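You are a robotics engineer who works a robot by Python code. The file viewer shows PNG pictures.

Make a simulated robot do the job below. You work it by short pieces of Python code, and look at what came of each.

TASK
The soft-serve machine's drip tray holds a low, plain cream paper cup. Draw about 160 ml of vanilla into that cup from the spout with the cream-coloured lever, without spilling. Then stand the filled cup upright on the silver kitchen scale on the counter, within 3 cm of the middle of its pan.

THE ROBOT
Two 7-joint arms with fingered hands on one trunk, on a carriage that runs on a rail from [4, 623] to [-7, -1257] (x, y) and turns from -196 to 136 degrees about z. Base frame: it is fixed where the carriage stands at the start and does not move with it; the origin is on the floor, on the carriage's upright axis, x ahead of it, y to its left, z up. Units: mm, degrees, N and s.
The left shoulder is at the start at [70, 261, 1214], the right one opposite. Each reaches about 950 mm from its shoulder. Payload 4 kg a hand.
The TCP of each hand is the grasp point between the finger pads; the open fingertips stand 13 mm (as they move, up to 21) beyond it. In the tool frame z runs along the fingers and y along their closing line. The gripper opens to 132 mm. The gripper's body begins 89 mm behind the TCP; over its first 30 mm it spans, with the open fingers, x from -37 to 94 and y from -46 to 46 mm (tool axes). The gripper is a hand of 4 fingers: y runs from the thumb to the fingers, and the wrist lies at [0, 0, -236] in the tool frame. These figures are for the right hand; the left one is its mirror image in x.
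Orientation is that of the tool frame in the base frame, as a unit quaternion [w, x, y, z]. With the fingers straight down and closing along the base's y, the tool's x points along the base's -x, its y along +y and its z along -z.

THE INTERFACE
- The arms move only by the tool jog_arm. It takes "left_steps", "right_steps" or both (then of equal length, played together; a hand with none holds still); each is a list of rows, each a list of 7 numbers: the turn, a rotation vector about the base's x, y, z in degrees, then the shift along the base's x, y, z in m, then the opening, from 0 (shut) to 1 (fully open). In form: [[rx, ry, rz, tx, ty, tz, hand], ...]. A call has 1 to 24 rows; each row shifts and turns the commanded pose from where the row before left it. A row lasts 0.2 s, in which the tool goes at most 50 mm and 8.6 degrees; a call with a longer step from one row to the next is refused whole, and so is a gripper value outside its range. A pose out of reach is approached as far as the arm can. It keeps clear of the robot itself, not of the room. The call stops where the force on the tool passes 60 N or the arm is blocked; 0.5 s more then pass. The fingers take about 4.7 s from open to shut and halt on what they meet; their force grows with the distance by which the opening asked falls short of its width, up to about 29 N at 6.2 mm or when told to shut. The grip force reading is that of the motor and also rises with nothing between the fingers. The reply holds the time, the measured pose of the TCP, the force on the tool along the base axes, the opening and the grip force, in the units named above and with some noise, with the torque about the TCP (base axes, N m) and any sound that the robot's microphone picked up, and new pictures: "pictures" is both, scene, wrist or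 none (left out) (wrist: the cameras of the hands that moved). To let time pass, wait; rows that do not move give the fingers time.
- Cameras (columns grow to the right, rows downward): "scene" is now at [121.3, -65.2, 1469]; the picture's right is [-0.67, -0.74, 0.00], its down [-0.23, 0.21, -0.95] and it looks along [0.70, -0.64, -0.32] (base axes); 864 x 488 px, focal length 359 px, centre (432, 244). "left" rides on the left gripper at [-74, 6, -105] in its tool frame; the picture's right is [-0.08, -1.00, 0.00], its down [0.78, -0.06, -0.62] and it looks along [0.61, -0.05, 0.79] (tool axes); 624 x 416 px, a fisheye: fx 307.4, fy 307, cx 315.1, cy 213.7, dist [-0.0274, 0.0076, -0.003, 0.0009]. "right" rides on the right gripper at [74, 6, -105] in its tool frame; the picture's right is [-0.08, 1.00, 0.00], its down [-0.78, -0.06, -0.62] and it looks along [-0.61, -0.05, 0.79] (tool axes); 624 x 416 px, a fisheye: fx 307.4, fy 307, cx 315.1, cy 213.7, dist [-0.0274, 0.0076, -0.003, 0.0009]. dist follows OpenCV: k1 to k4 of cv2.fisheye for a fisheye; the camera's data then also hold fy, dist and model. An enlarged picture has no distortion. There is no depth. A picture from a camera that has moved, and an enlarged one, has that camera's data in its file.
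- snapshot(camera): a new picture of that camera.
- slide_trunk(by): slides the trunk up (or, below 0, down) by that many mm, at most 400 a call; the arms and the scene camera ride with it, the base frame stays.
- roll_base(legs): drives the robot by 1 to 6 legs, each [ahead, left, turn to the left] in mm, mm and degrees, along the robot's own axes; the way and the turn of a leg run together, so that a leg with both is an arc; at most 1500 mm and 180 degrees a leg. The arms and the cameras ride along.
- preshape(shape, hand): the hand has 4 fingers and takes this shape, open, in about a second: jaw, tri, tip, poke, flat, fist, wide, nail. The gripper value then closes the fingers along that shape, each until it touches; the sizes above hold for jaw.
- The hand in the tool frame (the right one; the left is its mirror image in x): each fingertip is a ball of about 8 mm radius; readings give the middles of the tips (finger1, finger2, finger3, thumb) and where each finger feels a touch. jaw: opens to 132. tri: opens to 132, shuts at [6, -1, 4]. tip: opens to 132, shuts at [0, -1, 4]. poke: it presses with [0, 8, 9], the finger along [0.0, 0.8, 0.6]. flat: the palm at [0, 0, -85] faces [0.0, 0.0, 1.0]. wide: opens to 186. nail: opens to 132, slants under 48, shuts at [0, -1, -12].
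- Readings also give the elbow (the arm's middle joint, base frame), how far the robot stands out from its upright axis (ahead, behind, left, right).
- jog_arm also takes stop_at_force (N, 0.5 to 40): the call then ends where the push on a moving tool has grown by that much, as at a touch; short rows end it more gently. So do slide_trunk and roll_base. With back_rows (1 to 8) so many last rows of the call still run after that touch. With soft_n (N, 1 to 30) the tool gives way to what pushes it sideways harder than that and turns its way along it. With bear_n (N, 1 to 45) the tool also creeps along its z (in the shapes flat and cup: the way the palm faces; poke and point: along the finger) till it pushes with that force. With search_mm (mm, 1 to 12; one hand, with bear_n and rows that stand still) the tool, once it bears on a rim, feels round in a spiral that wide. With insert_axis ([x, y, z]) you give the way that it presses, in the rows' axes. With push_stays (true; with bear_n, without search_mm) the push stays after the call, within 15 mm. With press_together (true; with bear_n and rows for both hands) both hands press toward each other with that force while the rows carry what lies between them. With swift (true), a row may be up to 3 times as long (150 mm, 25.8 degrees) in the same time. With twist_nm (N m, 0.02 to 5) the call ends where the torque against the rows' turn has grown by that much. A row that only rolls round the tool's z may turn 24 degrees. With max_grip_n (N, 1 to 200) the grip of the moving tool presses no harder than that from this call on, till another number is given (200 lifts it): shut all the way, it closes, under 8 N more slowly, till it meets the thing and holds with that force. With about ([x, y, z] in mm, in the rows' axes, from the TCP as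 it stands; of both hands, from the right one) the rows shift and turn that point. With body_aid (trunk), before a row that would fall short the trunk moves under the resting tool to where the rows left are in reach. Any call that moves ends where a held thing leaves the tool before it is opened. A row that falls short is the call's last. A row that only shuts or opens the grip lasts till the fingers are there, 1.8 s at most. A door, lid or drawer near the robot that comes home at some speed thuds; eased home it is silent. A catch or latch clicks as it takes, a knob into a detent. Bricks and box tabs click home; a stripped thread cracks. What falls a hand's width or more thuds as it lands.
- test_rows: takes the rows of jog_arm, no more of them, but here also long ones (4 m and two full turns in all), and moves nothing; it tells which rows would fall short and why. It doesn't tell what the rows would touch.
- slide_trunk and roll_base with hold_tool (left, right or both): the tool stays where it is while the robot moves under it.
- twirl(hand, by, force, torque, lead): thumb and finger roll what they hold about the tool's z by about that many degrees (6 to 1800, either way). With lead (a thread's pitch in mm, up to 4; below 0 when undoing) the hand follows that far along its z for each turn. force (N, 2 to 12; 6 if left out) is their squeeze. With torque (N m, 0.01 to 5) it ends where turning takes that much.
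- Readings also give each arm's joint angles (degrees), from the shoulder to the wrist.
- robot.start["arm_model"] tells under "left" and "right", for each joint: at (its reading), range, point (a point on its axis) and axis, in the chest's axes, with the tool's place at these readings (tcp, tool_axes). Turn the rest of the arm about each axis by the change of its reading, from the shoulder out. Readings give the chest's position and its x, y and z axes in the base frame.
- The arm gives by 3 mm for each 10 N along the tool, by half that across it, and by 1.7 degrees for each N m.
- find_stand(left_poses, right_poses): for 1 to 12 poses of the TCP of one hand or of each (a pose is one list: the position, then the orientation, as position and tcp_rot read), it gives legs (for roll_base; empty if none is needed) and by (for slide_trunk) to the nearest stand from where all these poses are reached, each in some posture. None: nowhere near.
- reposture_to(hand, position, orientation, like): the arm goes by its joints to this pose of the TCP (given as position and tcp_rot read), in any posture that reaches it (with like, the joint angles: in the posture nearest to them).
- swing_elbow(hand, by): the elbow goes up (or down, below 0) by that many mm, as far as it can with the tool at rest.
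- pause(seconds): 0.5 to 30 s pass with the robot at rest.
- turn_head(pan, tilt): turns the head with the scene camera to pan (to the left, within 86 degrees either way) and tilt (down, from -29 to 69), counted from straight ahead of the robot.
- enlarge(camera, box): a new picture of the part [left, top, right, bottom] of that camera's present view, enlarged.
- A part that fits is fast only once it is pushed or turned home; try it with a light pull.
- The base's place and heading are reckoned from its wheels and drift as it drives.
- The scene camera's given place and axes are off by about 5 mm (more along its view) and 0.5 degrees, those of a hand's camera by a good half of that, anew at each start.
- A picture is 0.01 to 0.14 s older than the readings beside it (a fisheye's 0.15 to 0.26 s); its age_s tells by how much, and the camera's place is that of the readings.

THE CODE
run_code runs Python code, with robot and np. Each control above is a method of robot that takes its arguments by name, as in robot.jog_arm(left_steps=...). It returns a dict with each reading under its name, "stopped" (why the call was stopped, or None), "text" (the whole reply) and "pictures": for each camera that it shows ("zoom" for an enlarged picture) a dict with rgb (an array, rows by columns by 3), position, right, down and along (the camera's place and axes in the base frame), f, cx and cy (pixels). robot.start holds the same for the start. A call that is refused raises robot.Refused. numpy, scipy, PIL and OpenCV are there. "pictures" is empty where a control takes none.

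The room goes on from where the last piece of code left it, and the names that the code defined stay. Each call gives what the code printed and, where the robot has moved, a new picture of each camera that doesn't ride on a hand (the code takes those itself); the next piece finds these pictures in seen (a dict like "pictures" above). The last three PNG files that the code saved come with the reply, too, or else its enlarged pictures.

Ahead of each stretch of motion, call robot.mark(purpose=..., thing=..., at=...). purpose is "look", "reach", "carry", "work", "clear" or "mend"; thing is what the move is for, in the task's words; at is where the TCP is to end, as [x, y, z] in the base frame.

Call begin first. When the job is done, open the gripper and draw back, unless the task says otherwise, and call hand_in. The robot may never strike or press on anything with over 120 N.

Request:
begin()

```text
The code runs in /workdir/runs/start0.
time: 0.0
left_position: [334.2, -24.1, 1484.8]
left_tcp_rot: [-0.001, 0.0, 1.0, 0.0]
left_wrist_force: [0.4, -1.0, 1.0]
left_wrist_torque: [-0.03, 0.0, 0.0]
left_opening: 131.7
left_finger_force: 0.0
left_shape: jaw
left_fingertips: [[-22.3, 74.1, 5.1], [0.5, 74.3, 4.8], [22.8, 74.1, 4.3], [0.2, -76.3, 4.5]]
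left_joint angles: [157.2, 2.3, -109.7, 56.7, -24.6, 115.2, -32.4]
left_elbow: [223.2, 246.4, 1553.3]
right_position: [380.6, -408.1, 1452.8]
right_tcp_rot: [0.0, 0.001, 1.0, 0.0]
right_wrist_force: [0.0, 0.4, 0.2]
right_wrist_torque: [0.01, -0.02, 0.01]
right_opening: 132.0
right_finger_force: 0.1
right_shape: jaw
right_fingertips: [[23.6, 73.5, 4.6], [-0.6, 74.0, 5.1], [-22.6, 73.5, 5.2], [0.7, -74.8, 3.8]]
right_joint angles: [1.6, 146.7, 13.7, 71.5, -35.4, 114.4, 90.9]
right_elbow: [94.4, -461.0, 1529.2]
trunk travel left (down, up): [-691.0, 249.0]
robot x, y, heading: [0.9, -1.9, 0.0]
stands out: [443.0, 218.0, 834.0, 1467.0]
chest position: [-0.4, -0.3, 1213.0]
chest axes: [[1.0, 0.0, 0.0], [0.0, 1.0, 0.0], [0.0, 0.0, 1.0]]
head pan, tilt: [-42.4, 18.4]
at 0 s; pictures: scene
```

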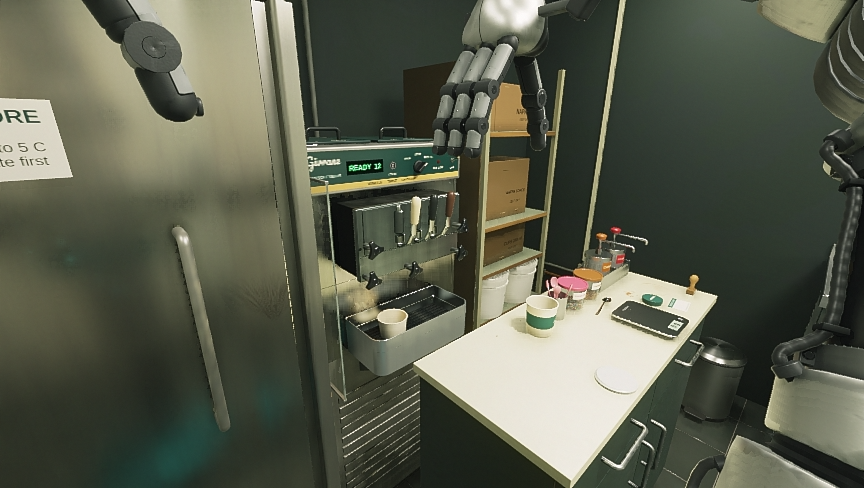

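```python
import json
print({k:v for k,v in robot.start.items() if k not in('pictures','text')})
p=robot.start['pictures']['scene']
print({k:v for k,v in p.items() if k!='rgb'})
from PIL import Image
def save(p,n): Image.fromarray(p['rgb']).save(n)
z1=robot.enlarge(camera='scene',box=[300,130,490,300])['pictures']['zoom'];save(z1,'z1.png')
z2=robot.enlarge(camera='scene',box=[320,250,490,390])['pictures']['zoom'];save(z2,'z2.png')
z3=robot.enlarge(camera='scene',box=[500,220,740,410])['pictures']['zoom'];save(z3,'z3.png')
print({k:v for k,v in z1.items() if k!='rgb'}, z1['rgb'].shape)
```

```text
{'stopped': None, 'time': 0.0, 'left_position': [334.2, -24.1, 1484.8], 'left_tcp_rot': [-0.001, 0.0, 1.0, 0.0], 'left_wrist_force': [0.4, -1.0, 1.0], 'left_wrist_torque': [-0.03, 0.0, 0.0], 'left_opening': 131.7, 'left_finger_force': 0.0, 'left_shape': 'jaw', 'left_fingertips': [[-22.3, 74.1, 5.1], [0.5, 74.3, 4.8], [22.8, 74.1, 4.3], [0.2, -76.3, 4.5]], 'left_joint angles': [157.2, 2.3, -109.7, 56.7, -24.6, 115.2, -32.4], 'left_elbow': [223.2, 246.4, 1553.3], 'right_position': [380.6, -408.1, 1452.8], 'right_tcp_rot': [0.0, 0.001, 1.0, 0.0], 'right_wrist_force': [0.0, 0.4, 0.2], 'right_wrist_torque': [0.01, -0.02, 0.01], 'right_opening': 132.0, 'right_finger_force': 0.1, 'right_shape': 'jaw', 'right_fingertips': [[23.6, 73.5, 4.6], [-0.6, 74.0, 5.1], [-22.6, 73.5, 5.2], [0.7, -74.8, 3.8]], 'right_joint angles': [1.6, 146.7, 13.7, 71.5, -35.4, 114.4, 90.9], 'right_elbow': [94.4, -461.0, 1529.2], 'trunk travel left (down, up)': [-691.0, 249.0], 'robot x, y, heading': [0.9, -1.9, 0.0], 'stands out': [443.0, 218.0, 834.0, 1467.0], 'chest position': [-0.4, -0.3, 1213.0], 'chest axes': [[1.0, 0.0, 0.0], [0.0, 1.0, 0.0], [0.0, 0.0, 1.0]], 'head pan, tilt': [-42.4, 18.4], 'arm_model':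 {'left': {'at': [157.23, 2.32, -109.72, 56.72, -24.6, 115.16, -32.36], 'range': [[-66.0, 170.0], [-23.0, 147.0], [-147.0, 147.0], [2.0, 144.0], [-164.0, 164.0], [-115.0, 115.0], [-172.0, 172.0]], 'point': [[70.0, 187.9, 0.0], [70.0, 261.0, 0.0], [113.2, 265.5, 103.0], [224.3, 246.6, 340.3], [280.1, 183.0, 411.0], [334.3, -23.4, 506.7], [334.3, -23.4, 451.7]], 'axis': [[0.0, -1.0, 0.0], [-0.922, 0.0, 0.3871], [-0.3868, -0.0404, -0.9213], [0.8627, 0.3372, -0.377], [-0.4846, 0.7642, -0.4256], [0.8445, 0.5355, -0.0002], [-0.0001, 0.0005, 1.0]], 'slides': [False, False, False, False, False, False, False], 'tcp': [334.3, -23.5, 270.3], 'tool_axes': [[-1.0, -0.0003, -0.0001], [-0.0003, 1.0, -0.0005], [0.0001, -0.0005, -1.0]]}, 'right': {'at': [1.61, 146.68, 13.71, 71.54, -35.36, 114.45, 90.87], 'range': [[-66.0, 170.0], [-23.0, 147.0], [-147.0, 147.0], [2.0, 144.0], [-164.0, 164.0], [-115.0, 115.0], [-172.0, 172.0]], 'point': [[70.0, -188.0, 0.0], [70.0, -261.1, 0.0], [67.4, -322.5, 93.4], [91.6, -459.5, 316.1], [177.5, -476.4, 383.1], [381.0, -408.5, 476.1], [381.0, -408.5, 421.1]], 'axis': [[0.0, -1.0, 0.0], [-0.9996, 0.0, -0.0281], [-0.0235, -0.5494, 0.8352], [-0.2519, 0.8118, 0.5269], [0.9102, 0.0139, 0.4139], [-0.0153, 0.9999, 0.0001], [0.0, 0.0001, -1.0]], 'slides': [False, False, False, False, False, False, False], 'tcp': [381.0, -408.5, 239.8], 'tool_axes': [[-1.0, -0.0001, 0.0], [-0.0001, 1.0, 0.0001], [0.0, 0.0001, -1.0]]}}}
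{'position': array([ 121.3,  -65.2, 1469. ]), 'right': array([-0.6747, -0.7381,  0.    ]), 'down': array([-0.2331,  0.2131, -0.9488]), 'along': array([ 0.7003, -0.6402, -0.3159]), 'f': 358.6, 'cx': 432.0, 'cy': 244.0, 'age_s': 0.046}
{'position': array([ 121.3,  -65.2, 1469. ]), 'right': array([-0.6747, -0.7381,  0.    ]), 'down': array([-0.2331,  0.2131, -0.9488]), 'along': array([ 0.7003, -0.6402, -0.3159]), 'f': 1029.4, 'cx': 538.2, 'cy': 327.2, 'age_s': 0.046} (488, 864, 3)
at 0 s; pictures: z1.png, z2.png, z3.png
```

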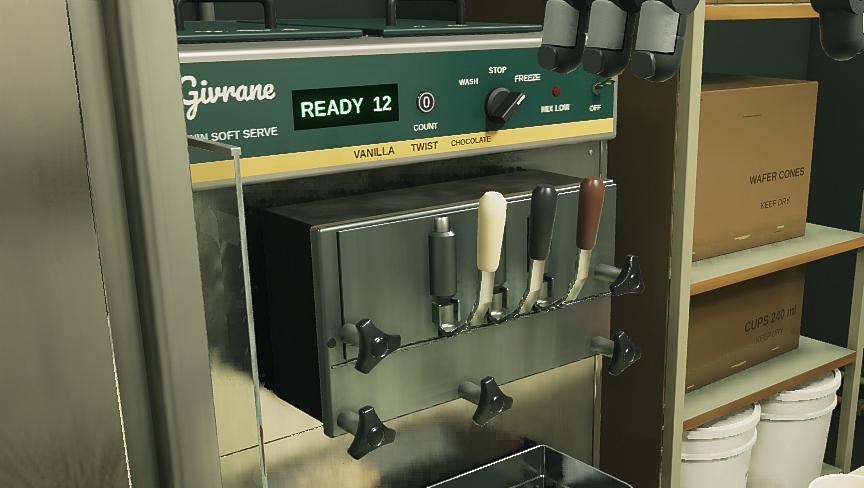

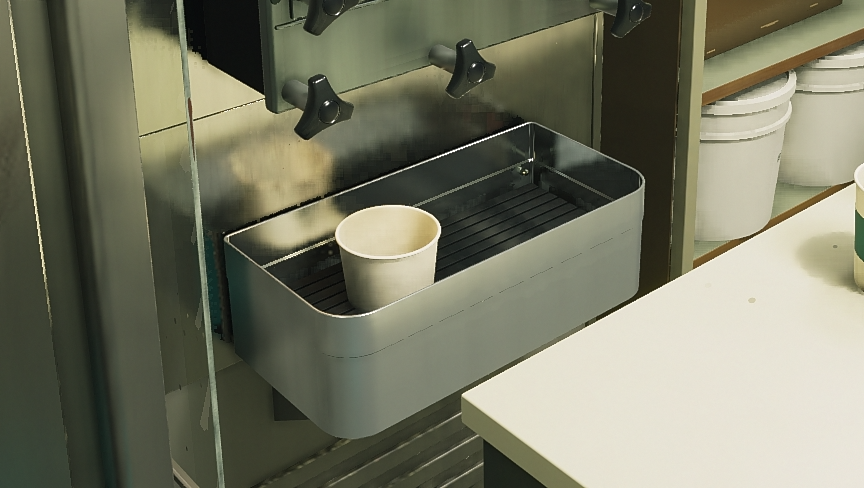

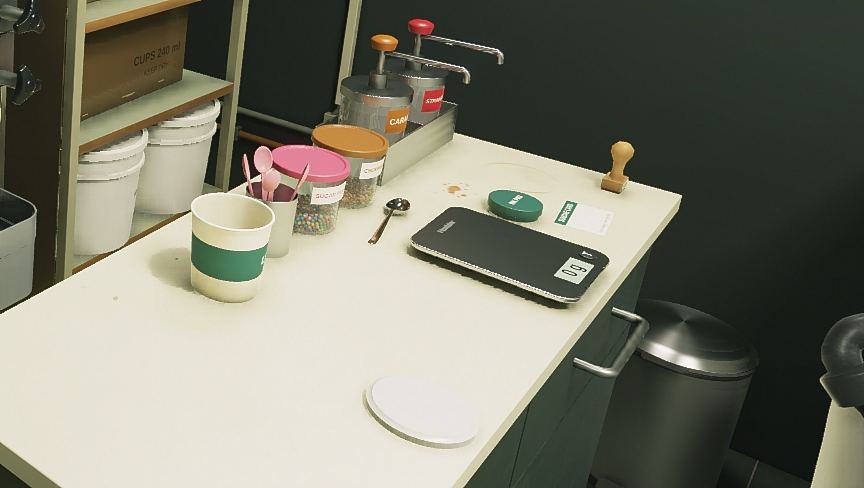

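```python
S0=robot.snapshot(camera='scene')['pictures']['scene']
L0=robot.snapshot(camera='left')['pictures']['left'];save(L0,'l.png')
R0=robot.snapshot(camera='right')['pictures']['right'];save(R0,'r.png')
print({k:v for k,v in R0.items() if k!='rgb'})
print({k:v for k,v in L0.items() if k!='rgb'})
z4=robot.enlarge(camera='scene',box=[600,285,700,345])['pictures']['zoom'];save(z4,'z4.png')
```

```text
{'position': array([ 306. , -403.1, 1558.1]), 'right': array([7.77e-02, 9.97e-01, 2.00e-04]), 'down': array([ 0.7851, -0.0613,  0.6164]), 'along': array([ 0.6145, -0.0476, -0.7874]), 'f': 307.4, 'cx': 315.1, 'cy': 213.7, 'fy': 307.0, 'dist': array([-0.0274,  0.0076, -0.003 ,  0.0009]), 'model': 'fisheye', 'age_s': 0.25}
{'position': array([ 407.6,  -17.8, 1589.7]), 'right': array([ 7.77e-02, -9.97e-01,  4.00e-04]), 'down': array([-0.7847, -0.0609,  0.6168]), 'along': array([-0.6149, -0.0483, -0.787 ]), 'f': 307.4, 'cx': 315.1, 'cy': 213.7, 'fy': 307.0, 'dist': array([-0.0274,  0.0076, -0.003 ,  0.0009]), 'model': 'fisheye', 'age_s': 0.157}
at 0 s; pictures: l.png, r.png, z4.png
```

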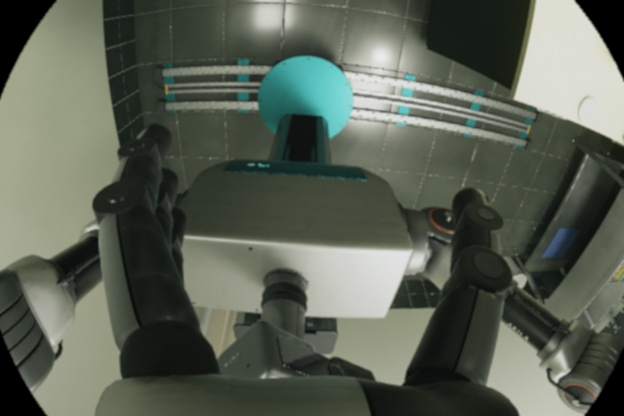

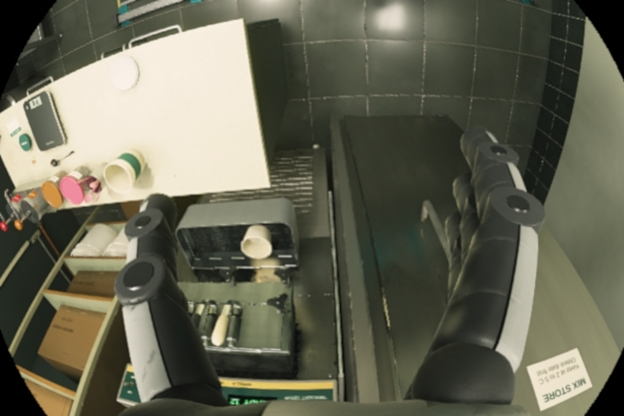

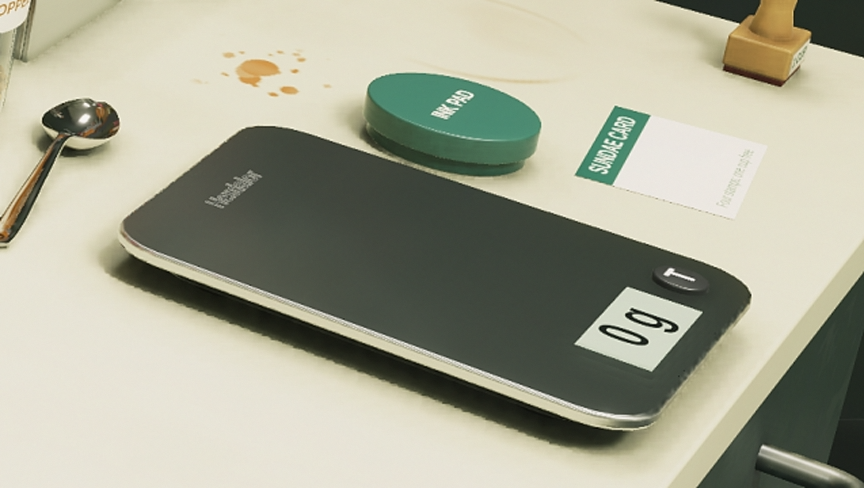

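```python
import cv2
def ray(p,u,v):
    if p.get('model')=='fisheye':
        K=np.array([[p['f'],0,p['cx']],[0,p['fy'],p['cy']],[0,0,1.]])
        xy=cv2.fisheye.undistortPoints(np.array([[[u,v]]],float),K,np.array(p['dist'],float)).ravel()
    else:
        xy=[(u-p['cx'])/p['f'],(v-p['cy'])/p.get('fy',p['f'])]
    d=np.array(p['along'])+xy[0]*np.array(p['right'])+xy[1]*np.array(p['down'])
    return np.array(p['position'],float),d/np.linalg.norm(d)
def proj(p,X):
    X=np.atleast_2d(np.array(X,float))-p['position']
    c=np.stack([X@p['right'],X@p['down'],X@p['along']],1)
    if p.get('model')=='fisheye':
        r=np.hypot(c[:,0],c[:,1]);th=np.arctan2(r,c[:,2]);k=p['dist']
        td=th*(1+k[0]*th**2+k[1]*th**4+k[2]*th**6+k[3]*th**8)
        return np.stack([p['cx']+p['f']*td*c[:,0]/r,p['cy']+p['fy']*td*c[:,1]/r],1)
    return np.stack([p['cx']+p['f']*c[:,0]/c[:,2],p['cy']+p.get('fy',p['f'])*c[:,1]/c[:,2]],1)
def tri(*obs):
    A=np.zeros((3,3));b=np.zeros(3);rs=[ray(*o) for o in obs]
    for o,d in rs:
        M=np.eye(3)-np.outer(d,d);A+=M;b+=M@o
    X=np.linalg.solve(A,b)
    return X.round(1),[round(float(np.linalg.norm(np.cross(X-o,d))),1) for o,d in rs]
def onplane(p,u,v,ax,val):
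    o,d=ray(p,u,v);return (o+d*(val-o[ax])/d[ax]).round(1)
def zoom(cam,box,n):
    z=robot.enlarge(camera=cam,box=box)['pictures']['zoom'];save(z,n);return z
r1=zoom('right',[170,180,320,290],'a.png')
r2=zoom('right',[170,270,320,380],'b.png')
r3=zoom('right',[0,20,290,230],'c.png')
print({k:v for k,v in r1.items() if k!='rgb'})
```

```text
{'position': array([ 306. , -403.1, 1558.1]), 'right': array([7.77e-02, 9.97e-01, 2.00e-04]), 'down': array([ 0.7851, -0.0613,  0.6164]), 'along': array([ 0.6145, -0.0476, -0.7874]), 'f': 1148.6, 'cx': 605.4, 'cy': 221.5, 'age_s': 0.25}
at 0 s; pictures: a.png, b.png, c.png
```

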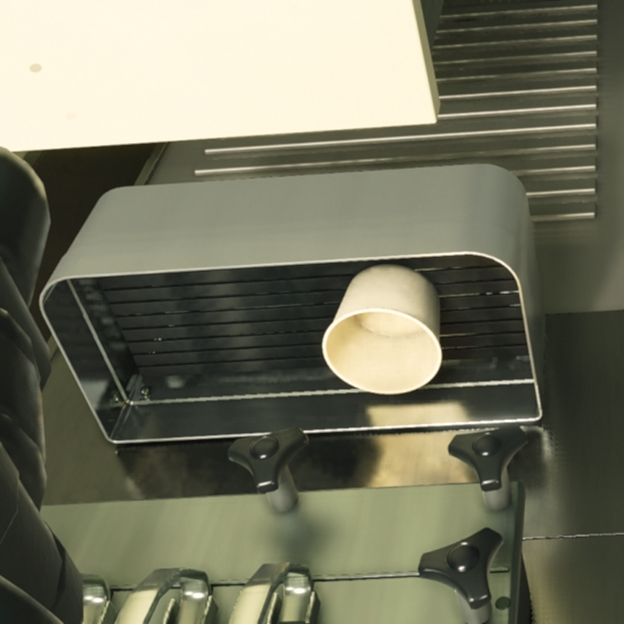

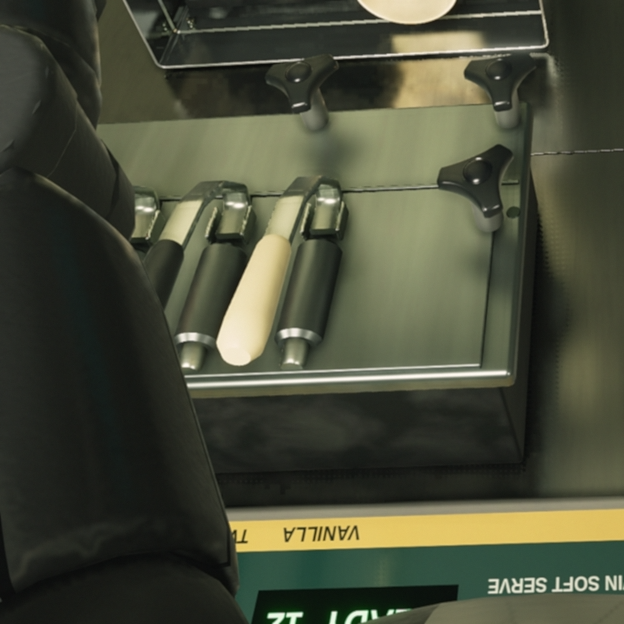

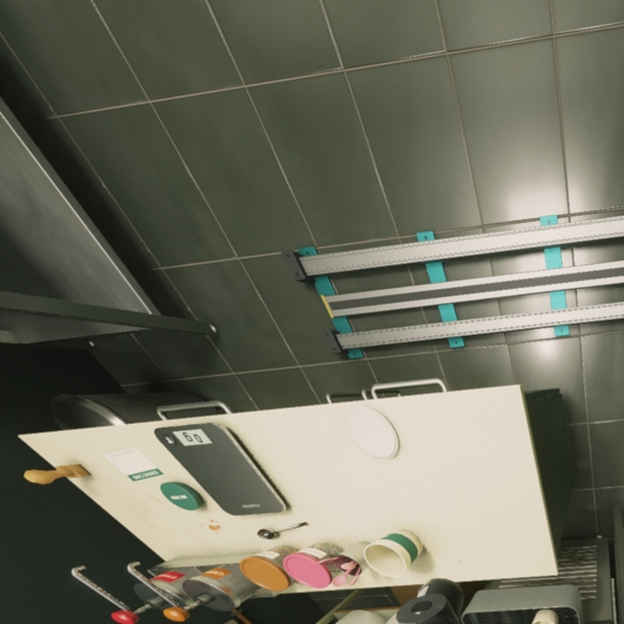

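```python
print('cup rim c',tri((z2,388,232),(r1,382,351)))
print('tray back left',tri((z2,225,237),(r1,541,418)))
print('tray back right',tri((z2,531,122),(r1,111,442)))
print('counter corner',tri((z2,462,395),(r1,437,123)))
print('knob LL',tri((z1,376,437),(r1,487,446)))
print('knob LM',tri((z1,495,405),(r1,265,448)))
print('knob UL',tri((z1,379,346),(r1,463,557)))
print('lever top',tri((z1,492,195),(r2,237,357)))
print('lever grip bottom',tri((z1,488,269),(r2,276,238)))
print('piston top',tri((z1,442,218),(r2,292,365)))
print('lever elbow',tri((z1,477,322),(r2,303,182)))
print('door top left',tri((z1,316,229),(r2,513,378)))
print('door bot left',tri((z1,331,437),(r2,526,104)))
print('counter front corner',tri((S0,570,481),(r3,520,386)))
print('counter far front corner',tri((z3,682,196),(r3,19,435)))
print('lid',tri((z3,423,408),(r3,372,432)))
print('green cup rim',tri((z3,233,213),(r3,386,558)))
print('scale T',tri((z4,681,275),(r3,169,439)))
print('scale disp',tri((z4,638,329),(r3,192,437)))
print('scale logo',tri((z4,233,189),(r3,252,506)))
print('inkpad',tri((z4,453,106),(r3,180,497)))
```

```text
cup rim c (array([ 917.2, -626.1,  916.5]), [3.0, 3.0])
tray back left (array([ 992.9, -510.2,  924.9]), [3.3, 3.3])
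tray back right (array([1003.2, -873.1,  915.4]), [4.5, 4.5])
counter corner (array([ 731.4, -555.1,  886.1]), [3.0, 3.0])
knob LL (array([ 831.2, -517.4, 1093.3]), [3.3, 3.3])
knob LM (array([ 835.1, -657.4, 1082.6]), [3.0, 3.0])
knob UL (array([ 824.4, -522. , 1178.3]), [2.2, 2.2])
lever top (array([ 800.2, -628.3, 1298.6]), [3.5, 3.5])
lever grip bottom (array([ 803.7, -626.2, 1231.2]), [2.4, 2.4])
piston top (array([ 871.1, -626.9, 1267.4]), [3.8, 3.8])
lever elbow (array([ 829. , -631.4, 1175.5]), [3.9, 3.9])
door top left (array([ 880.9, -501.3, 1274.9]), [3.5, 3.5])
door bot left (array([ 888.5, -506.6, 1076.8]), [2.4, 2.4])
counter front corner (array([ 302.2, -556.2,  877.2]), [1.2, 1.2])
counter far front corner (array([  299.3, -1688.1,   850.8]), [3.0, 3.0])
lid (array([ 353.5, -883.1,  882.9]), [1.2, 1.2])
green cup rim (array([ 596.5, -932.6,  976.9]), [2.0, 2.0])
scale T (array([  331.1, -1314.8,   887.8]), [2.5, 2.5])
scale disp (array([  332.1, -1269.7,   882. ]), [2.0, 2.0])
scale logo (array([  477.8, -1263.9,   885.1]), [3.7, 3.7])
inkpad (array([  445.5, -1426.7,   878.9]), [3.8, 3.8])
at 0 s; pictures: none, as the robot has not moved
```

```python
def show(r,keys=None):
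    for k,v in r.items():
        if k in('pictures','text','arm_model'):continue
        if keys is None or any(s in k for s in keys): print(k,':',v)
robot.mark(purpose='reach',thing='soft-serve machine',at=[378,-908,1453])
r=robot.roll_base(legs=[[0,-500,0]]);show(r,['stopped','robot','position','chest'])
r=robot.turn_head(pan=-10,tilt=24);show(r,['stopped','head'])
S1=r['pictures']['scene'];print({k:v for k,v in S1.items() if k!='rgb'})
print(proj(S1,[[917,-626,916],[800,-628,1298]]))
```

```text
stopped : None
left_position : [331.3, -525.5, 1484.1]
right_position : [381.1, -910.4, 1453.4]
robot x, y, heading : [-0.9, -507.2, 0.4]
chest position : [-2.9, -503.1, 1214.7]
chest axes : [[1.0, 0.0093, -0.0002], [-0.0093, 1.0, 0.0001], [0.0002, -0.0001, 1.0]]
stopped : None
robot x, y, heading : [-0.9, -507.2, 0.4]
head pan, tilt : [-10.1, 23.9]
{'position': array([ 141. , -520. , 1459.8]), 'right': array([-1.657e-01, -9.862e-01,  1.000e-04]), 'down': array([-0.3999,  0.0671, -0.9141]), 'along': array([ 0.9015, -0.1515, -0.4055]), 'f': 358.6, 'cx': 432.0, 'cy': 244.0, 'age_s': 0.03}
[[422.76799134 312.81859015]
 [430.56632223 178.82151022]]
at 5 s; pictures: scene
```

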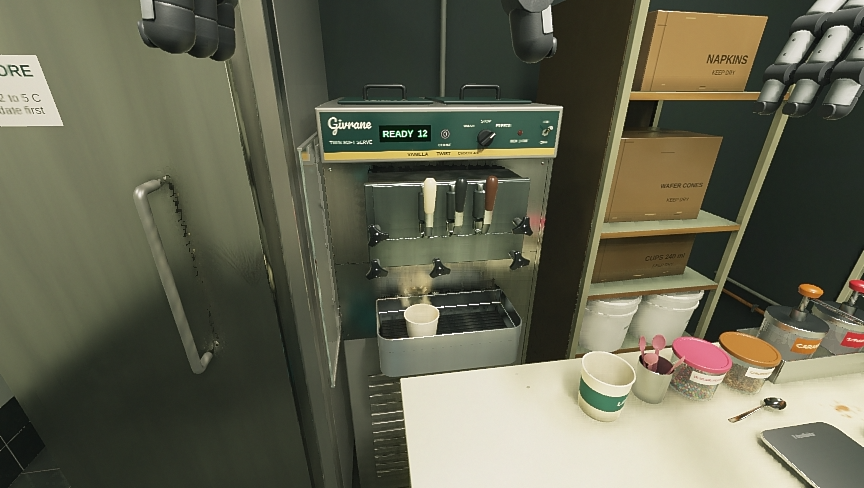

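```python
s1a=zoom('scene',[355,165,545,285],'a.png')
s1b=zoom('scene',[365,275,535,385],'b.png')
s1c=zoom('scene',[290,100,570,400],'c.png')
R1=robot.snapshot(camera='right')['pictures']['right']
```

```text
at 5 s; pictures: a.png, b.png, c.png
```

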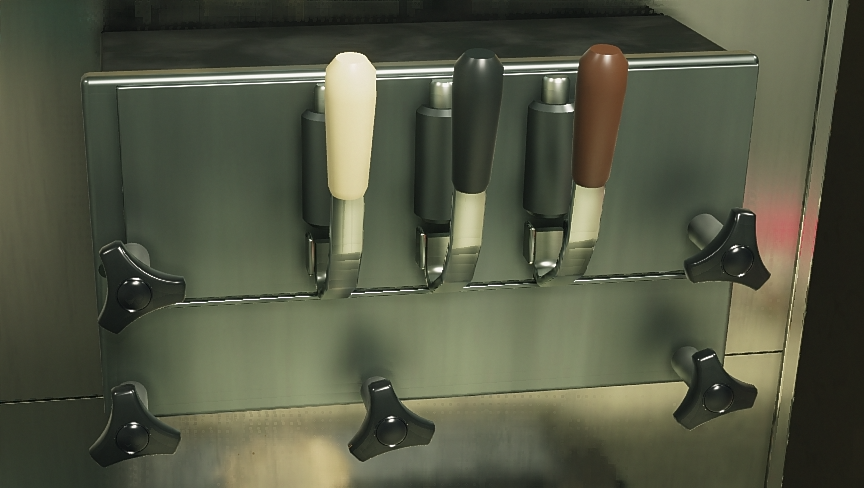

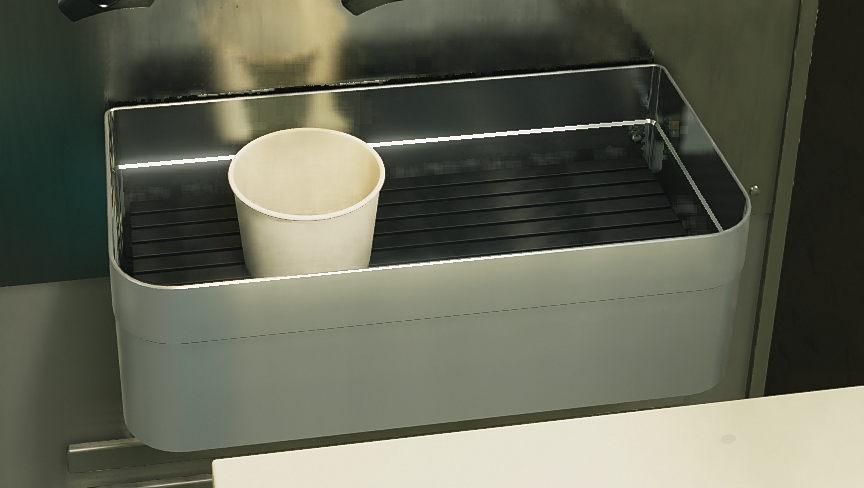

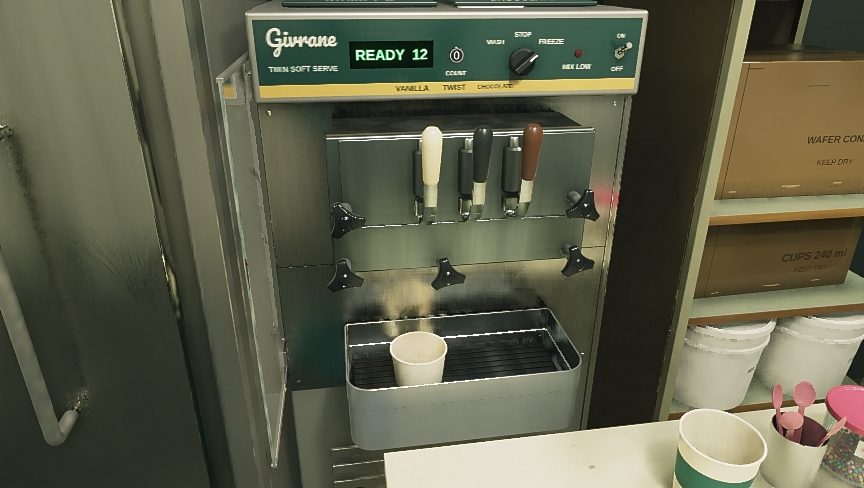

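```python
print('cup rim c',tri((z2,388,232),(s1b,307,173)),tri((z2,388,232),(s1b,307,173),(r1,382,351)))
print('tray back left',tri((z2,225,237),(s1b,107,110)))
print('tray back right',tri((z2,531,122),(s1b,662,65)))
print('counter corner',tri((z2,462,395),(s1b,214,461)))
print('knob LL',tri((z1,376,437),(s1a,132,438)))
print('knob LM',tri((z1,495,405),(s1a,391,430)))
print('knob UL',tri((z1,379,346),(s1a,134,294)))
print('knob LR',tri((z1,626,352),(s1a,718,398)))
print('lever top',tri((z1,492,195),(s1a,350,57)))
print('lever2 top',tri((z1,544,188),(s1a,479,53)))
print('lever3 top',tri((z1,592,179),(s1a,604,49)))
print('lever grip bottom',tri((z1,488,269),(s1a,348,196)))
print('door top left',tri((z1,316,229),(s1a,86,79)))
print('door top right',tri((z1,613,184),(s1a,756,59)))
print('door bot left',tri((z1,331,437),(s1a,105,418)))
print(proj(R1,[[917,-626,916],[800,-628,1298],[850,-628,1180],[410,-1290,885]]))
save(R1,'r.png')
```

```text
cup rim c (array([ 907.2, -622.2,  920. ]), [0.4, 0.4]) (array([ 914.7, -624.4,  917.1]), [2.5, 2.7, 4.0])
tray back left (array([ 985.8, -509.4,  925.4]), [0.6, 0.6])
tray back right (array([ 992. , -868.3,  917.7]), [0.5, 0.5])
counter corner (array([ 721.7, -550.8,  891.7]), [0.3, 0.3])
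knob LL (array([ 822.2, -514.5, 1095.3]), [0.2, 0.2])
knob LM (array([ 826. , -652.8, 1085.4]), [0.5, 0.5])
knob UL (array([ 819.2, -520.5, 1178.2]), [0.2, 0.2])
knob LR (array([ 826.2, -838.5, 1092. ]), [2.0, 2.0])
lever top (array([ 793.2, -625.5, 1298.5]), [0.9, 0.9])
lever2 top (array([ 793.4, -686.4, 1297.3]), [1.4, 1.4])
lever3 top (array([ 792.5, -746.7, 1297.6]), [0.9, 0.9])
lever grip bottom (array([ 799.7, -625.4, 1230.3]), [0.3, 0.3])
door top left (array([ 881.1, -503.8, 1271.8]), [0.1, 0.1])
door top right (array([ 874.1, -861.4, 1268. ]), [1.4, 1.4])
door bot left (array([ 873.6, -500.1, 1082.1]), [0.1, 0.1])
[[422.35333243 236.63763809]
 [476.95971877 324.5325953 ]
 [454.11595659 293.02491407]
 [156.60418952  82.42972242]]
at 5 s; pictures: r.png
```

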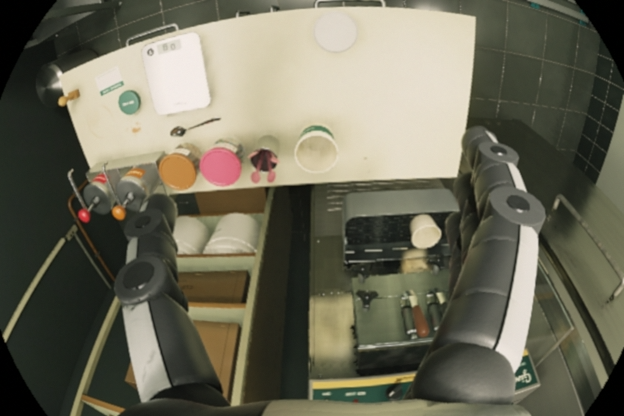

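```python
r4=zoom('right',[125,20,235,130],'a.png')
r5=zoom('right',[380,270,460,350],'b.png')
r6=zoom('right',[335,170,470,290],'c.png')
```

```text
at 5 s; pictures: a.png, b.png, c.png
```

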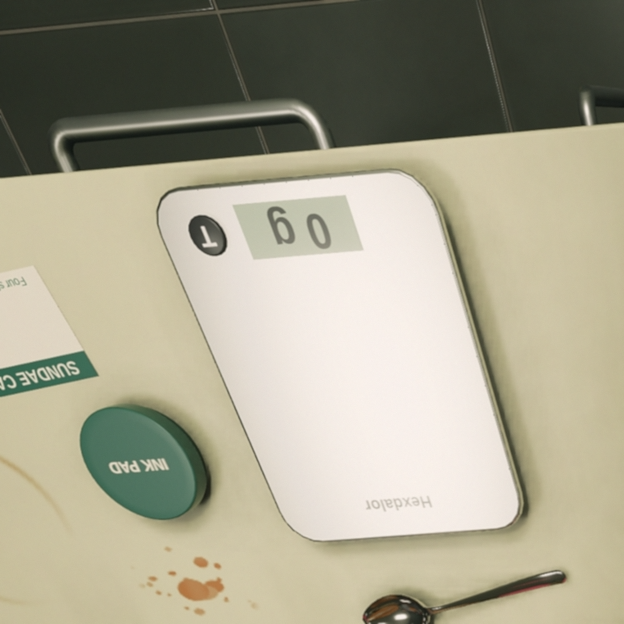

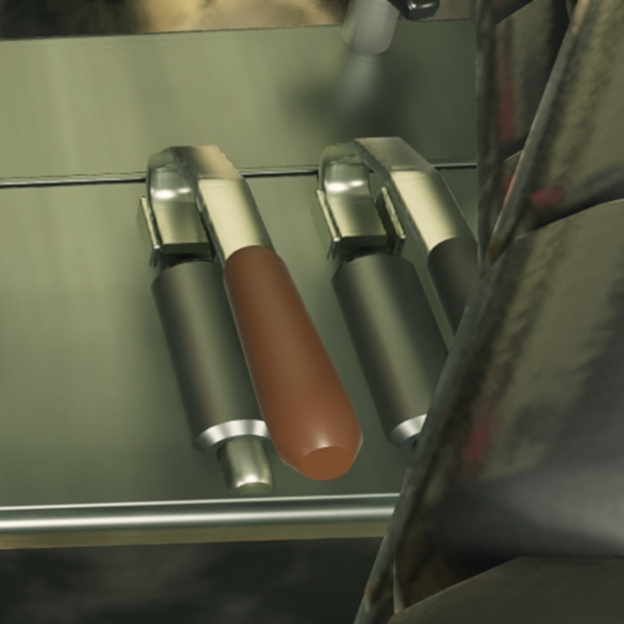

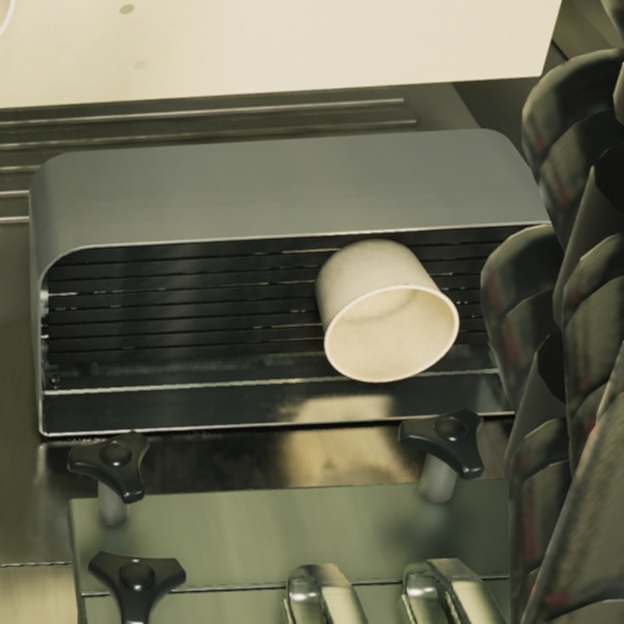

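```python
s1d=zoom('scene',[392,296,452,344],'d.png')
s1e=zoom('scene',[410,172,510,242],'e.png')
im=Image.fromarray(z1['rgb']).crop((400,170,640,360)).resize((1200,950),Image.LANCZOS);im.save('f.png')
```

```text
at 5 s; pictures: d.png, e.png, f.png
```

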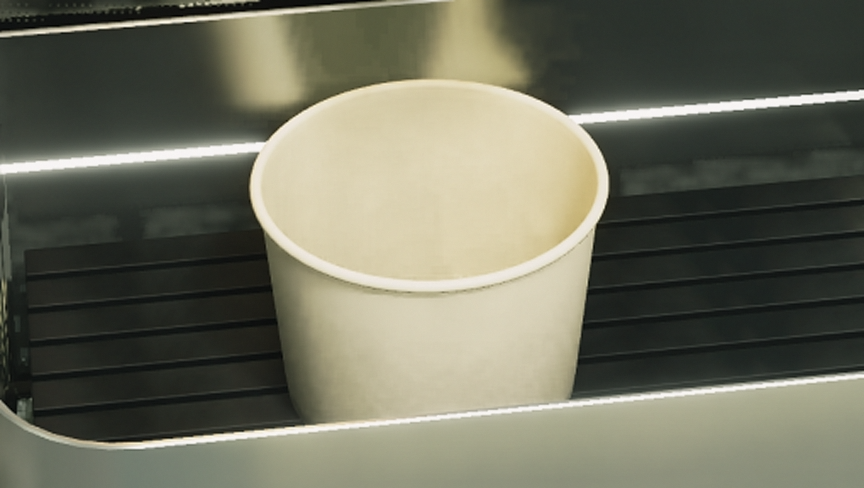

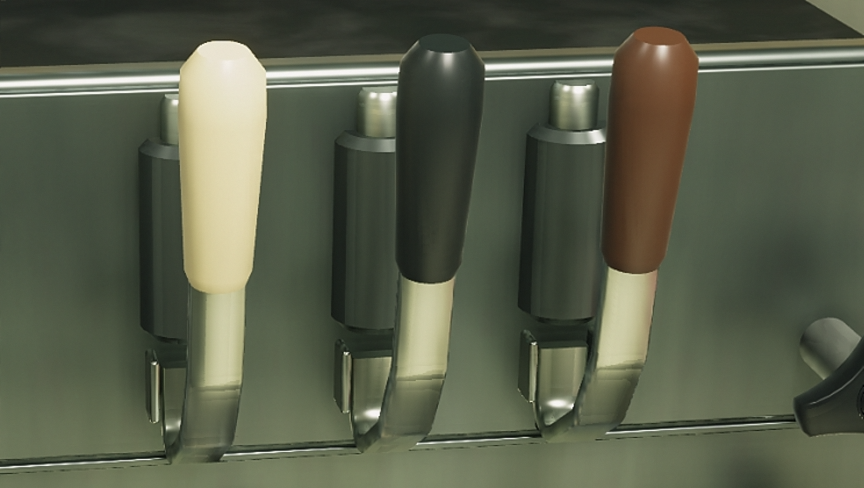

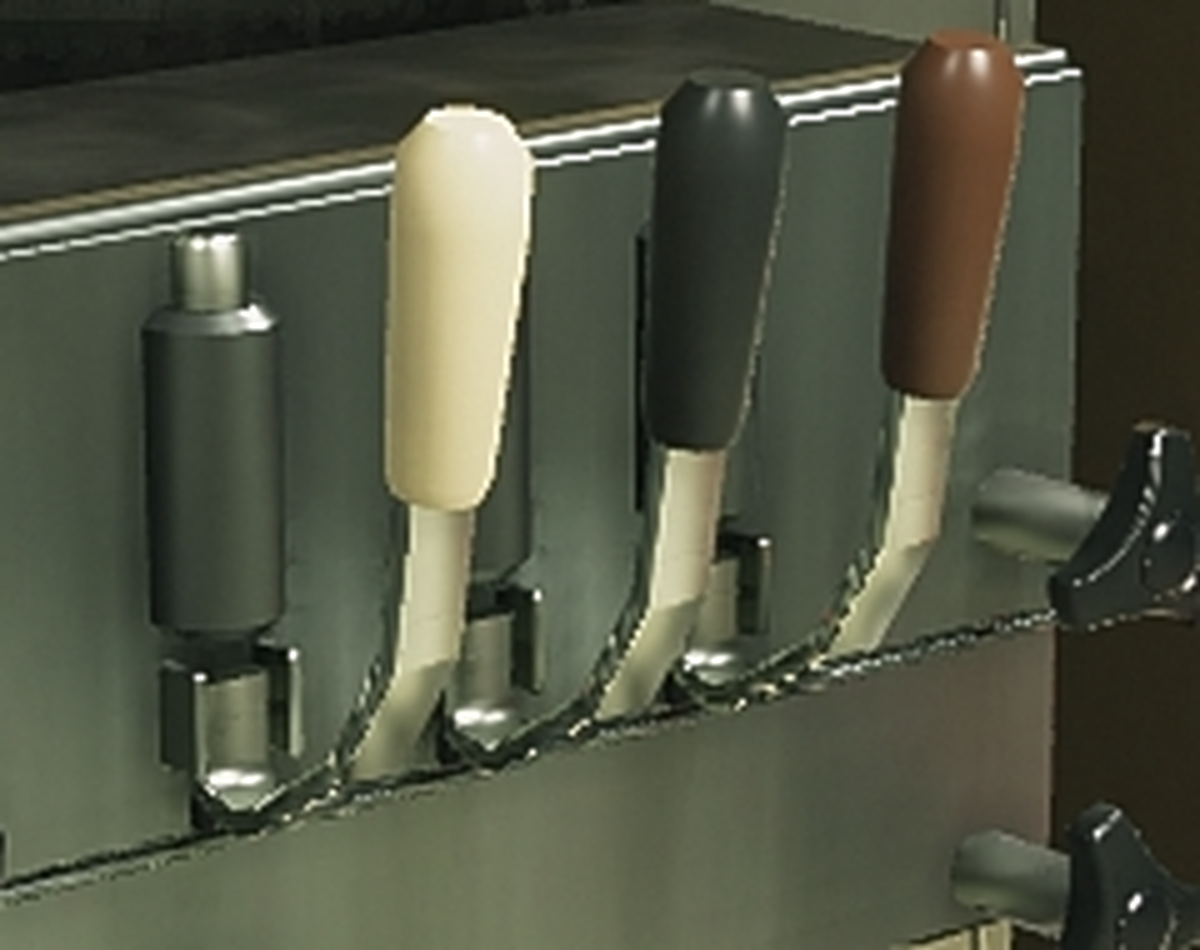

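```python
def f2z1(u,v): return 400+u/5,170+v/5
for n,(u,v),y in [('clevis L top front',(195,675),-613),('clevis L bot front',(195,770),-613),('clevis L top back',(162,665),-613),('bend bottom',(235,828),-617),('elbow',(345,778),-617),('elbow2',(395,680),-617),('grip bot',(440,500),-625.5),('top',(465,115),-625.5)]:
    print(n,onplane(z1,*f2z1(u,v),1,y))
print('tray front',[onplane(s1b,u,v,2,921) for u,v in[(180,287),(400,265),(700,236)]],[onplane(z2,u,v,2,921) for u,v in[(370,314),(500,254),(625,197)]])
print('tray front R',[onplane(r1,u,v,2,921) for u,v in[(100,276),(460,253)]],[onplane(r6,u,v,2,921) for u,v in[(110,245),(500,224)]])
print('rim s1d',[onplane(s1d,u,v,2,920) for u,v in[(250,187),(609,183),(432,79),(428,293)]])
print('rim z2',[onplane(z2,u,v,2,920) for u,v in[(335,234),(441,229),(388,205),(388,259)]])
print('rim r1',[onplane(r1,u,v,2,920) for u,v in[(322,346),(442,356),(380,308),(386,394)]])
print('rim r6',[onplane(r6,u,v,2,920) for u,v in[(324,345),(460,320),(400,285),(382,382)]])
print('handle width',onplane(s1e,180,80,0,794),onplane(s1e,267,80,0,794),onplane(s1e,184,270,0,799),onplane(s1e,252,270,0,799))
print('scale T',tri((z4,681,275),(r4,207,235)),'disp',tri((z4,638,329),(r4,297,227)),'logo',tri((z4,233,189),(r4,399,503)))
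print('scale T',tri((r3,169,439),(r4,207,235)),'disp',tri((r3,192,437),(r4,297,227)),'logo',tri((r3,252,506),(r4,399,503)))
print('cup',tri((r1,382,351),(r6,392,334)))
print('knobLM',tri((r1,265,448),(r6,451,429)))
print('spot',tri((r1,36,68),(r6,127,9)),tri((z2,752,300),(s1b,728,439)))
```

```text
clevis L top front [ 856.9 -613.  1186.9]
clevis L bot front [ 857.9 -613.  1168.1]
clevis L top back [ 867.1 -613.  1186.5]
bend bottom [ 851.3 -617.  1157.4]
elbow [ 817.9 -617.  1175.4]
elbow2 [ 803.  -617.  1197.4]
grip bot [ 799.9 -625.5 1229.6]
top [ 791.6 -625.5 1299.6]
tray front [array([ 815.3, -542.3,  921. ]), array([ 814., -659.,  921.]), array([ 811.3, -825.3,  921. ])] [array([ 815.4, -537.1,  921. ]), array([ 814.1, -668.9,  921. ]), array([ 811.6, -818.3,  921. ])]
tray front R [array([ 824.9, -814.1,  921. ]), array([ 823.8, -548.2,  921. ])] [array([ 821.2, -813.1,  921. ]), array([ 820.9, -559.8,  921. ])]
rim s1d [array([ 912.4, -576.8,  920. ]), array([ 899. , -666.8,  920. ]), array([ 953.3, -629.2,  920. ]), array([ 861.4, -615.1,  920. ])]
rim z2 [array([ 936. , -586.7,  920. ]), array([ 881. , -659.5,  920. ]), array([ 946.7, -651.1,  920. ]), array([ 872.2, -596.1,  920. ])]
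rim r1 [array([ 908.5, -669. ,  920. ]), array([ 926.4, -578.5,  920. ]), array([ 872.9, -616.5,  920. ]), array([ 964.9, -630.1,  920. ])]
rim r6 [array([ 923. , -659.5,  920. ]), array([ 905.5, -568.3,  920. ]), array([ 870.3, -615.5,  920. ]), array([ 962.9, -612.6,  920. ])]
handle width [ 794.  -614.3 1291.2] [ 794.  -638.  1290.1] [ 799.  -615.6 1235.8] [ 799.  -634.9 1234.7]
scale T (array([  326.4, -1278.4,   905.5]), [3.6, 3.6]) disp (array([  326.7, -1230.7,   901.6]), [3.2, 3.2]) logo (array([  467.6, -1227.4,   904.7]), [4.2, 4.2])
scale T (array([  330.7, -1269.7,   919.3]), [1.2, 1.2]) disp (array([  330.8, -1221.9,   918. ]), [1.5, 1.5]) logo (array([  470.9, -1221.5,   915.8]), [1.8, 1.8])
cup (array([ 903.8, -619.2,  933.3]), [0.6, 0.6])
knobLM (array([ 822.7, -649.3, 1095.8]), [1.0, 1.0])
spot (array([ 659.7, -805.1,  902.1]), [1.4, 1.4]) (array([ 643. , -776.2,  925.4]), [13.2, 13.2])
at 5 s; pictures: none, as the robot has not moved
```

```python
from scipy.spatial.transform import Rotation as Ro, Slerp
def q2R(q): return Ro.from_quat([q[1],q[2],q[3],q[0]])
def R2q(R): x,y,z,w=R.as_quat();return [float(w),float(x),float(y),float(z)]
Rdown=q2R([0,0,1,0])
def ori(tilt,yaw): return Ro.from_euler('z',yaw,degrees=True)*Ro.from_euler('y',-(90-tilt),degrees=True)*Rdown
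def pose(r,h): return np.array(r[h+'_position'],float),q2R(r[h+'_tcp_rot'])
def rows_from(Ps,Rs,gs):
    return [[*map(float,(Rs[i+1]*Rs[i].inv()).as_rotvec(degrees=True)),*map(float,(np.array(Ps[i+1])-np.array(Ps[i]))/1000),float(gs[i+1])] for i in range(len(Ps)-1)]
def ease(n,a=0.25):
    t=(np.arange(n)+.5)/n;v=np.minimum(1,np.minimum(t,1-t)/a);return np.r_[0,np.cumsum(v)/v.sum()].clip(0,1)
def bez(C,s):
    C=[np.array(c,float) for c in C]
    while len(C)>1: C=[(1-s)*C[i]+s*C[i+1] for i in range(len(C)-1)]
    return C[0]
def path(C,Ra,Rb,g0,g1,n,a=0.25):
    s=ease(n,a);sl=Slerp([0,1],Ro.concatenate([Ra,Rb]))
    return rows_from([bez(C,t) for t in s],[sl(t) for t in s],[g0+(g1-g0)*t for t in s])
def mx(rows):
    a=np.array(rows);return np.linalg.norm(a[:,:3],axis=1).max().round(1),(np.linalg.norm(a[:,3:6],axis=1).max()*1000).round(1)
last=r
pl,Rl=pose(last,'left');pr,Rr=pose(last,'right')
RL=ori(22,-15);GL=np.array([795,-625.5,1267.]);preL=GL-RL.apply([0,0,75])
RR=ori(40,12);waitR=np.array([715,-735,1020.])
rl=path([pl,preL-RL.apply([0,0,180]),preL],Rl,RL,1,0.36,16)
rr=path([pr,waitR],Rr,RR,1,1,16)
print(preL,mx(rl),mx(rr))
print(robot.test_rows(left_steps=rl,right_steps=rr)['text'])
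GR=np.array([907,-622,905.])
t=rows_from([pr,waitR,GR,[857,-622,980],[700,-680,1080],[600,-900,1100],[400,-1235,1000],[400,-1235,960]],[Rr,RR,ori(40,5),ori(40,5),ori(40,0),ori(40,-20),ori(40,-55),ori(40,-55)],[1]*8)
print(robot.test_rows(right_steps=t)['text'])
H=np.array([862,-625.5,1178.])
def lev(th,G=GL,R=RL,H=H):
    Q=Ro.from_euler('y',-th,degrees=True);return H+Q.apply(G-H),Q*R
t=rows_from([pl,preL,GL,lev(15)[0],lev(30)[0],lev(45)[0]],[Rl,RL,RL,lev(15)[1],lev(30)[1],lev(45)[1]],[1]*6)
print(robot.test_rows(left_steps=t)['text'])
print('shield',tri((z1,238,151),(s1c,217,82)),tri((S0,345,400),(s1c,275,466)))
print('panel knob',tri((z1,426,102),(s1c,457,56)))
print('fridge handle',tri((S0,178,232),(S1,140,192)),tri((S0,222,428),(S1,198,370)))
```

```text
[ 727.83068769 -607.50203701 1295.09549451] (np.float64(5.8), np.float64(41.6)) (np.float64(4.3), np.float64(47.9))
every row is in reach
left fingertips at the last pose, as now bent (base frame): [[760.0, -539.0, 1315.0], [752.0, -537.0, 1294.0], [743.0, -535.0, 1272.0], [712.0, -682.0, 1294.0]]
right fingertips at the last pose, as now bent (base frame): [[689.0, -664.0, 1000.0], [704.0, -661.0, 1017.0], [718.0, -658.0, 1035.0], [734.0, -807.0, 1018.0]]
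right hand would fall short: row 2, 3, 4 (row 2: joint 1, 2 at its end (1 is at the shoulder); short by 198.0 mm and 6.0 degrees; another posture of the arm reaches the last pose; with body_aid the robot looks for a place from which the rows are in reach)
right fingertips at the last pose, as now bent (base frame): [[455.0, -1183.0, 939.0], [463.0, -1195.0, 957.0], [472.0, -1207.0, 975.0], [341.0, -1280.0, 958.0]]
left hand would fall short: row 5 (row 5: the arm would meet the robot's body; short by 15.0 mm and 7.0 degrees; another posture of the arm reaches the last pose; with body_aid the robot looks for a place from which the rows are in reach)
left fingertips at the last pose, as now bent (base frame): [[761.0, -557.0, 1230.0], [770.0, -555.0, 1209.0], [779.0, -553.0, 1188.0], [741.0, -700.0, 1181.0]]
shield (array([ 795.7, -397.4, 1358. ]), [0.6, 0.6]) (array([ 806.5, -396.7,  812.5]), [1.3, 1.3])
panel knob (array([ 971.7, -690.4, 1357. ]), [0.3, 0.3])
fridge handle (array([ 796.4, -136.3, 1301.8]), [5.3, 5.3]) (array([ 793.4, -133.2,  915.1]), [0.7, 0.7])
at 5 s; pictures: scene
```

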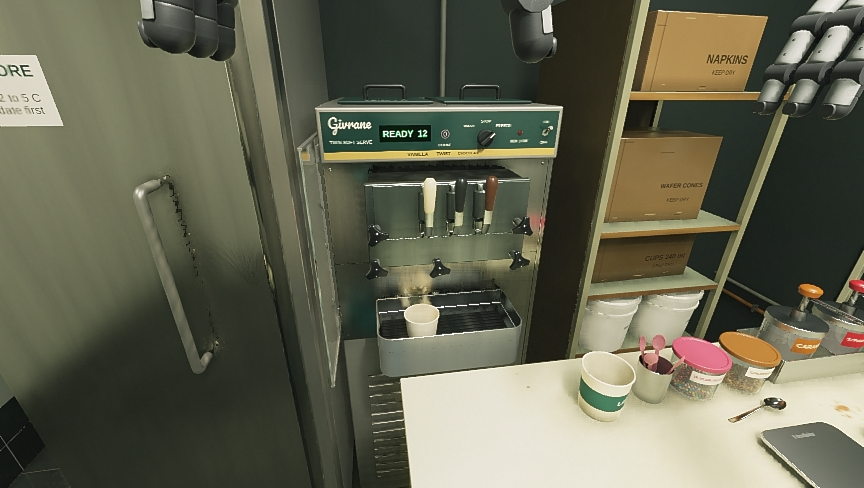

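```python
from scipy.optimize import least_squares
AM=robot.start['arm_model']
def fk(h,q,chest):
    m=AM[h];R=np.eye(3);t=np.zeros(3);pts=[]
    for i in range(7):
        p=np.array(m['point'][i]);a=np.array(m['axis'][i]);a=a/np.linalg.norm(a)
        pts.append(R@p+t)
        Q=Ro.from_rotvec(a*np.radians(q[i]-m['at'][i])).as_matrix()
        t=t+R@(p-Q@p);R=R@Q
    tcp=R@np.array(m['tcp'])+t;Rt=R@np.array(m['tool_axes']).T
    c,A=chest
    return c+A@tcp,Ro.from_matrix(A@Rt),[c+A@p for p in pts]
def chest(r,dz=0): return np.array(r['chest position'])+[0,0,dz],np.array(r['chest axes']).T
def ik(h,P,R,ch,q0,w=0.02):
    lo,hi=np.array(AM[h]['range']).T
    def f(q):
        p,Rr,_=fk(h,q,ch);return np.r_[p-P,3*(Rr*R.inv()).as_rotvec(degrees=True),w*(q-q0)]
    s=least_squares(f,np.clip(q0,lo+.1,hi-.1),bounds=(lo,hi));return s.x.round(0),round(float(np.linalg.norm(s.fun[:6])),1),fk(h,s.x,ch)[2][3].round(0)
ch=chest(last)
print(fk('right',last['right_joint angles'],ch)[0],last['right_position'],last['right_joint angles'])
rng=np.random.default_rng(0)
for h,P,R in[('right',waitR,RR),('right',GR,ori(40,5)),('left',preL,RL)]:
    lo,hi=np.array(AM[h]['range']).T
    print(h,P)
    for i in range(10):
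        s=ik(h,P,R,ch,rng.uniform(lo,hi))
        if s[1]<3:print('  ',s)
```

```text
[ 382.07280449 -907.99711169 1454.63965539] [380.9, -910.0, 1453.6] [1.6, 146.7, 13.7, 71.5, -35.4, 114.4, 90.9]
right [ 715. -735. 1020.]
   (array([  97.,   50., -100.,   98., -124.,   47.,  142.]), 0.1, array([  333., -1027.,  1240.]))
   (array([ -66.,  136.,   55.,   97., -121.,   36.,  154.]), 0.0, array([  341., -1000.,  1315.]))
   (array([  36.,   14.,   -1.,  103., -157.,   89.,   86.]), 0.0, array([ 308., -853.,  941.]))
   (array([ 35.,  10., -16., 111.,  14., -91., -78.]), 0.0, array([ 305., -819.,  930.]))
right [ 907. -622.  905.]
   (array([  82.,    6., -104.,   26., -104.,   29.,  120.]), 0.1, array([ 438., -771., 1154.]))
   (array([  83.,    6., -110.,   25.,  -97.,   28.,  120.]), 0.1, array([ 439., -768., 1159.]))
   (array([  88.,  -23.,  147.,   29., -146.,  -14.,  -86.]), 2.4, array([ 417., -630., 1177.]))
   (array([ 61., -23.,  52.,  47., 149.,  42.,  60.]), 0.0, array([ 385., -638., 1060.]))
   (array([ 58.,  -4., -35.,  40.,   6., -47., -61.]), 0.0, array([ 397., -715., 1042.]))
   (array([  89.,    2., -147.,   27.,  -59.,   19.,  118.]), 0.1, array([ 442., -753., 1185.]))
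   (array([ 61., -23.,  52.,  47., 149.,  42.,  60.]), 0.0, array([ 385., -638., 1060.]))
left [ 727.83068769 -607.50203701 1295.09549451]
   (array([  81.,   -5.,  -39.,   79., -164.,   85.,  -56.]), 0.1, array([ 434., -293., 1184.]))
   (array([ 82.,  -5., -60.,  87.,  17., -85., 145.]), 0.0, array([ 433., -294., 1177.]))
   (array([  87.,   -1.,  -49.,   78., -156.,   82.,  -49.]), 0.0, array([ 437., -269., 1219.]))
at 5 s; pictures: none, as the robot has not moved
```

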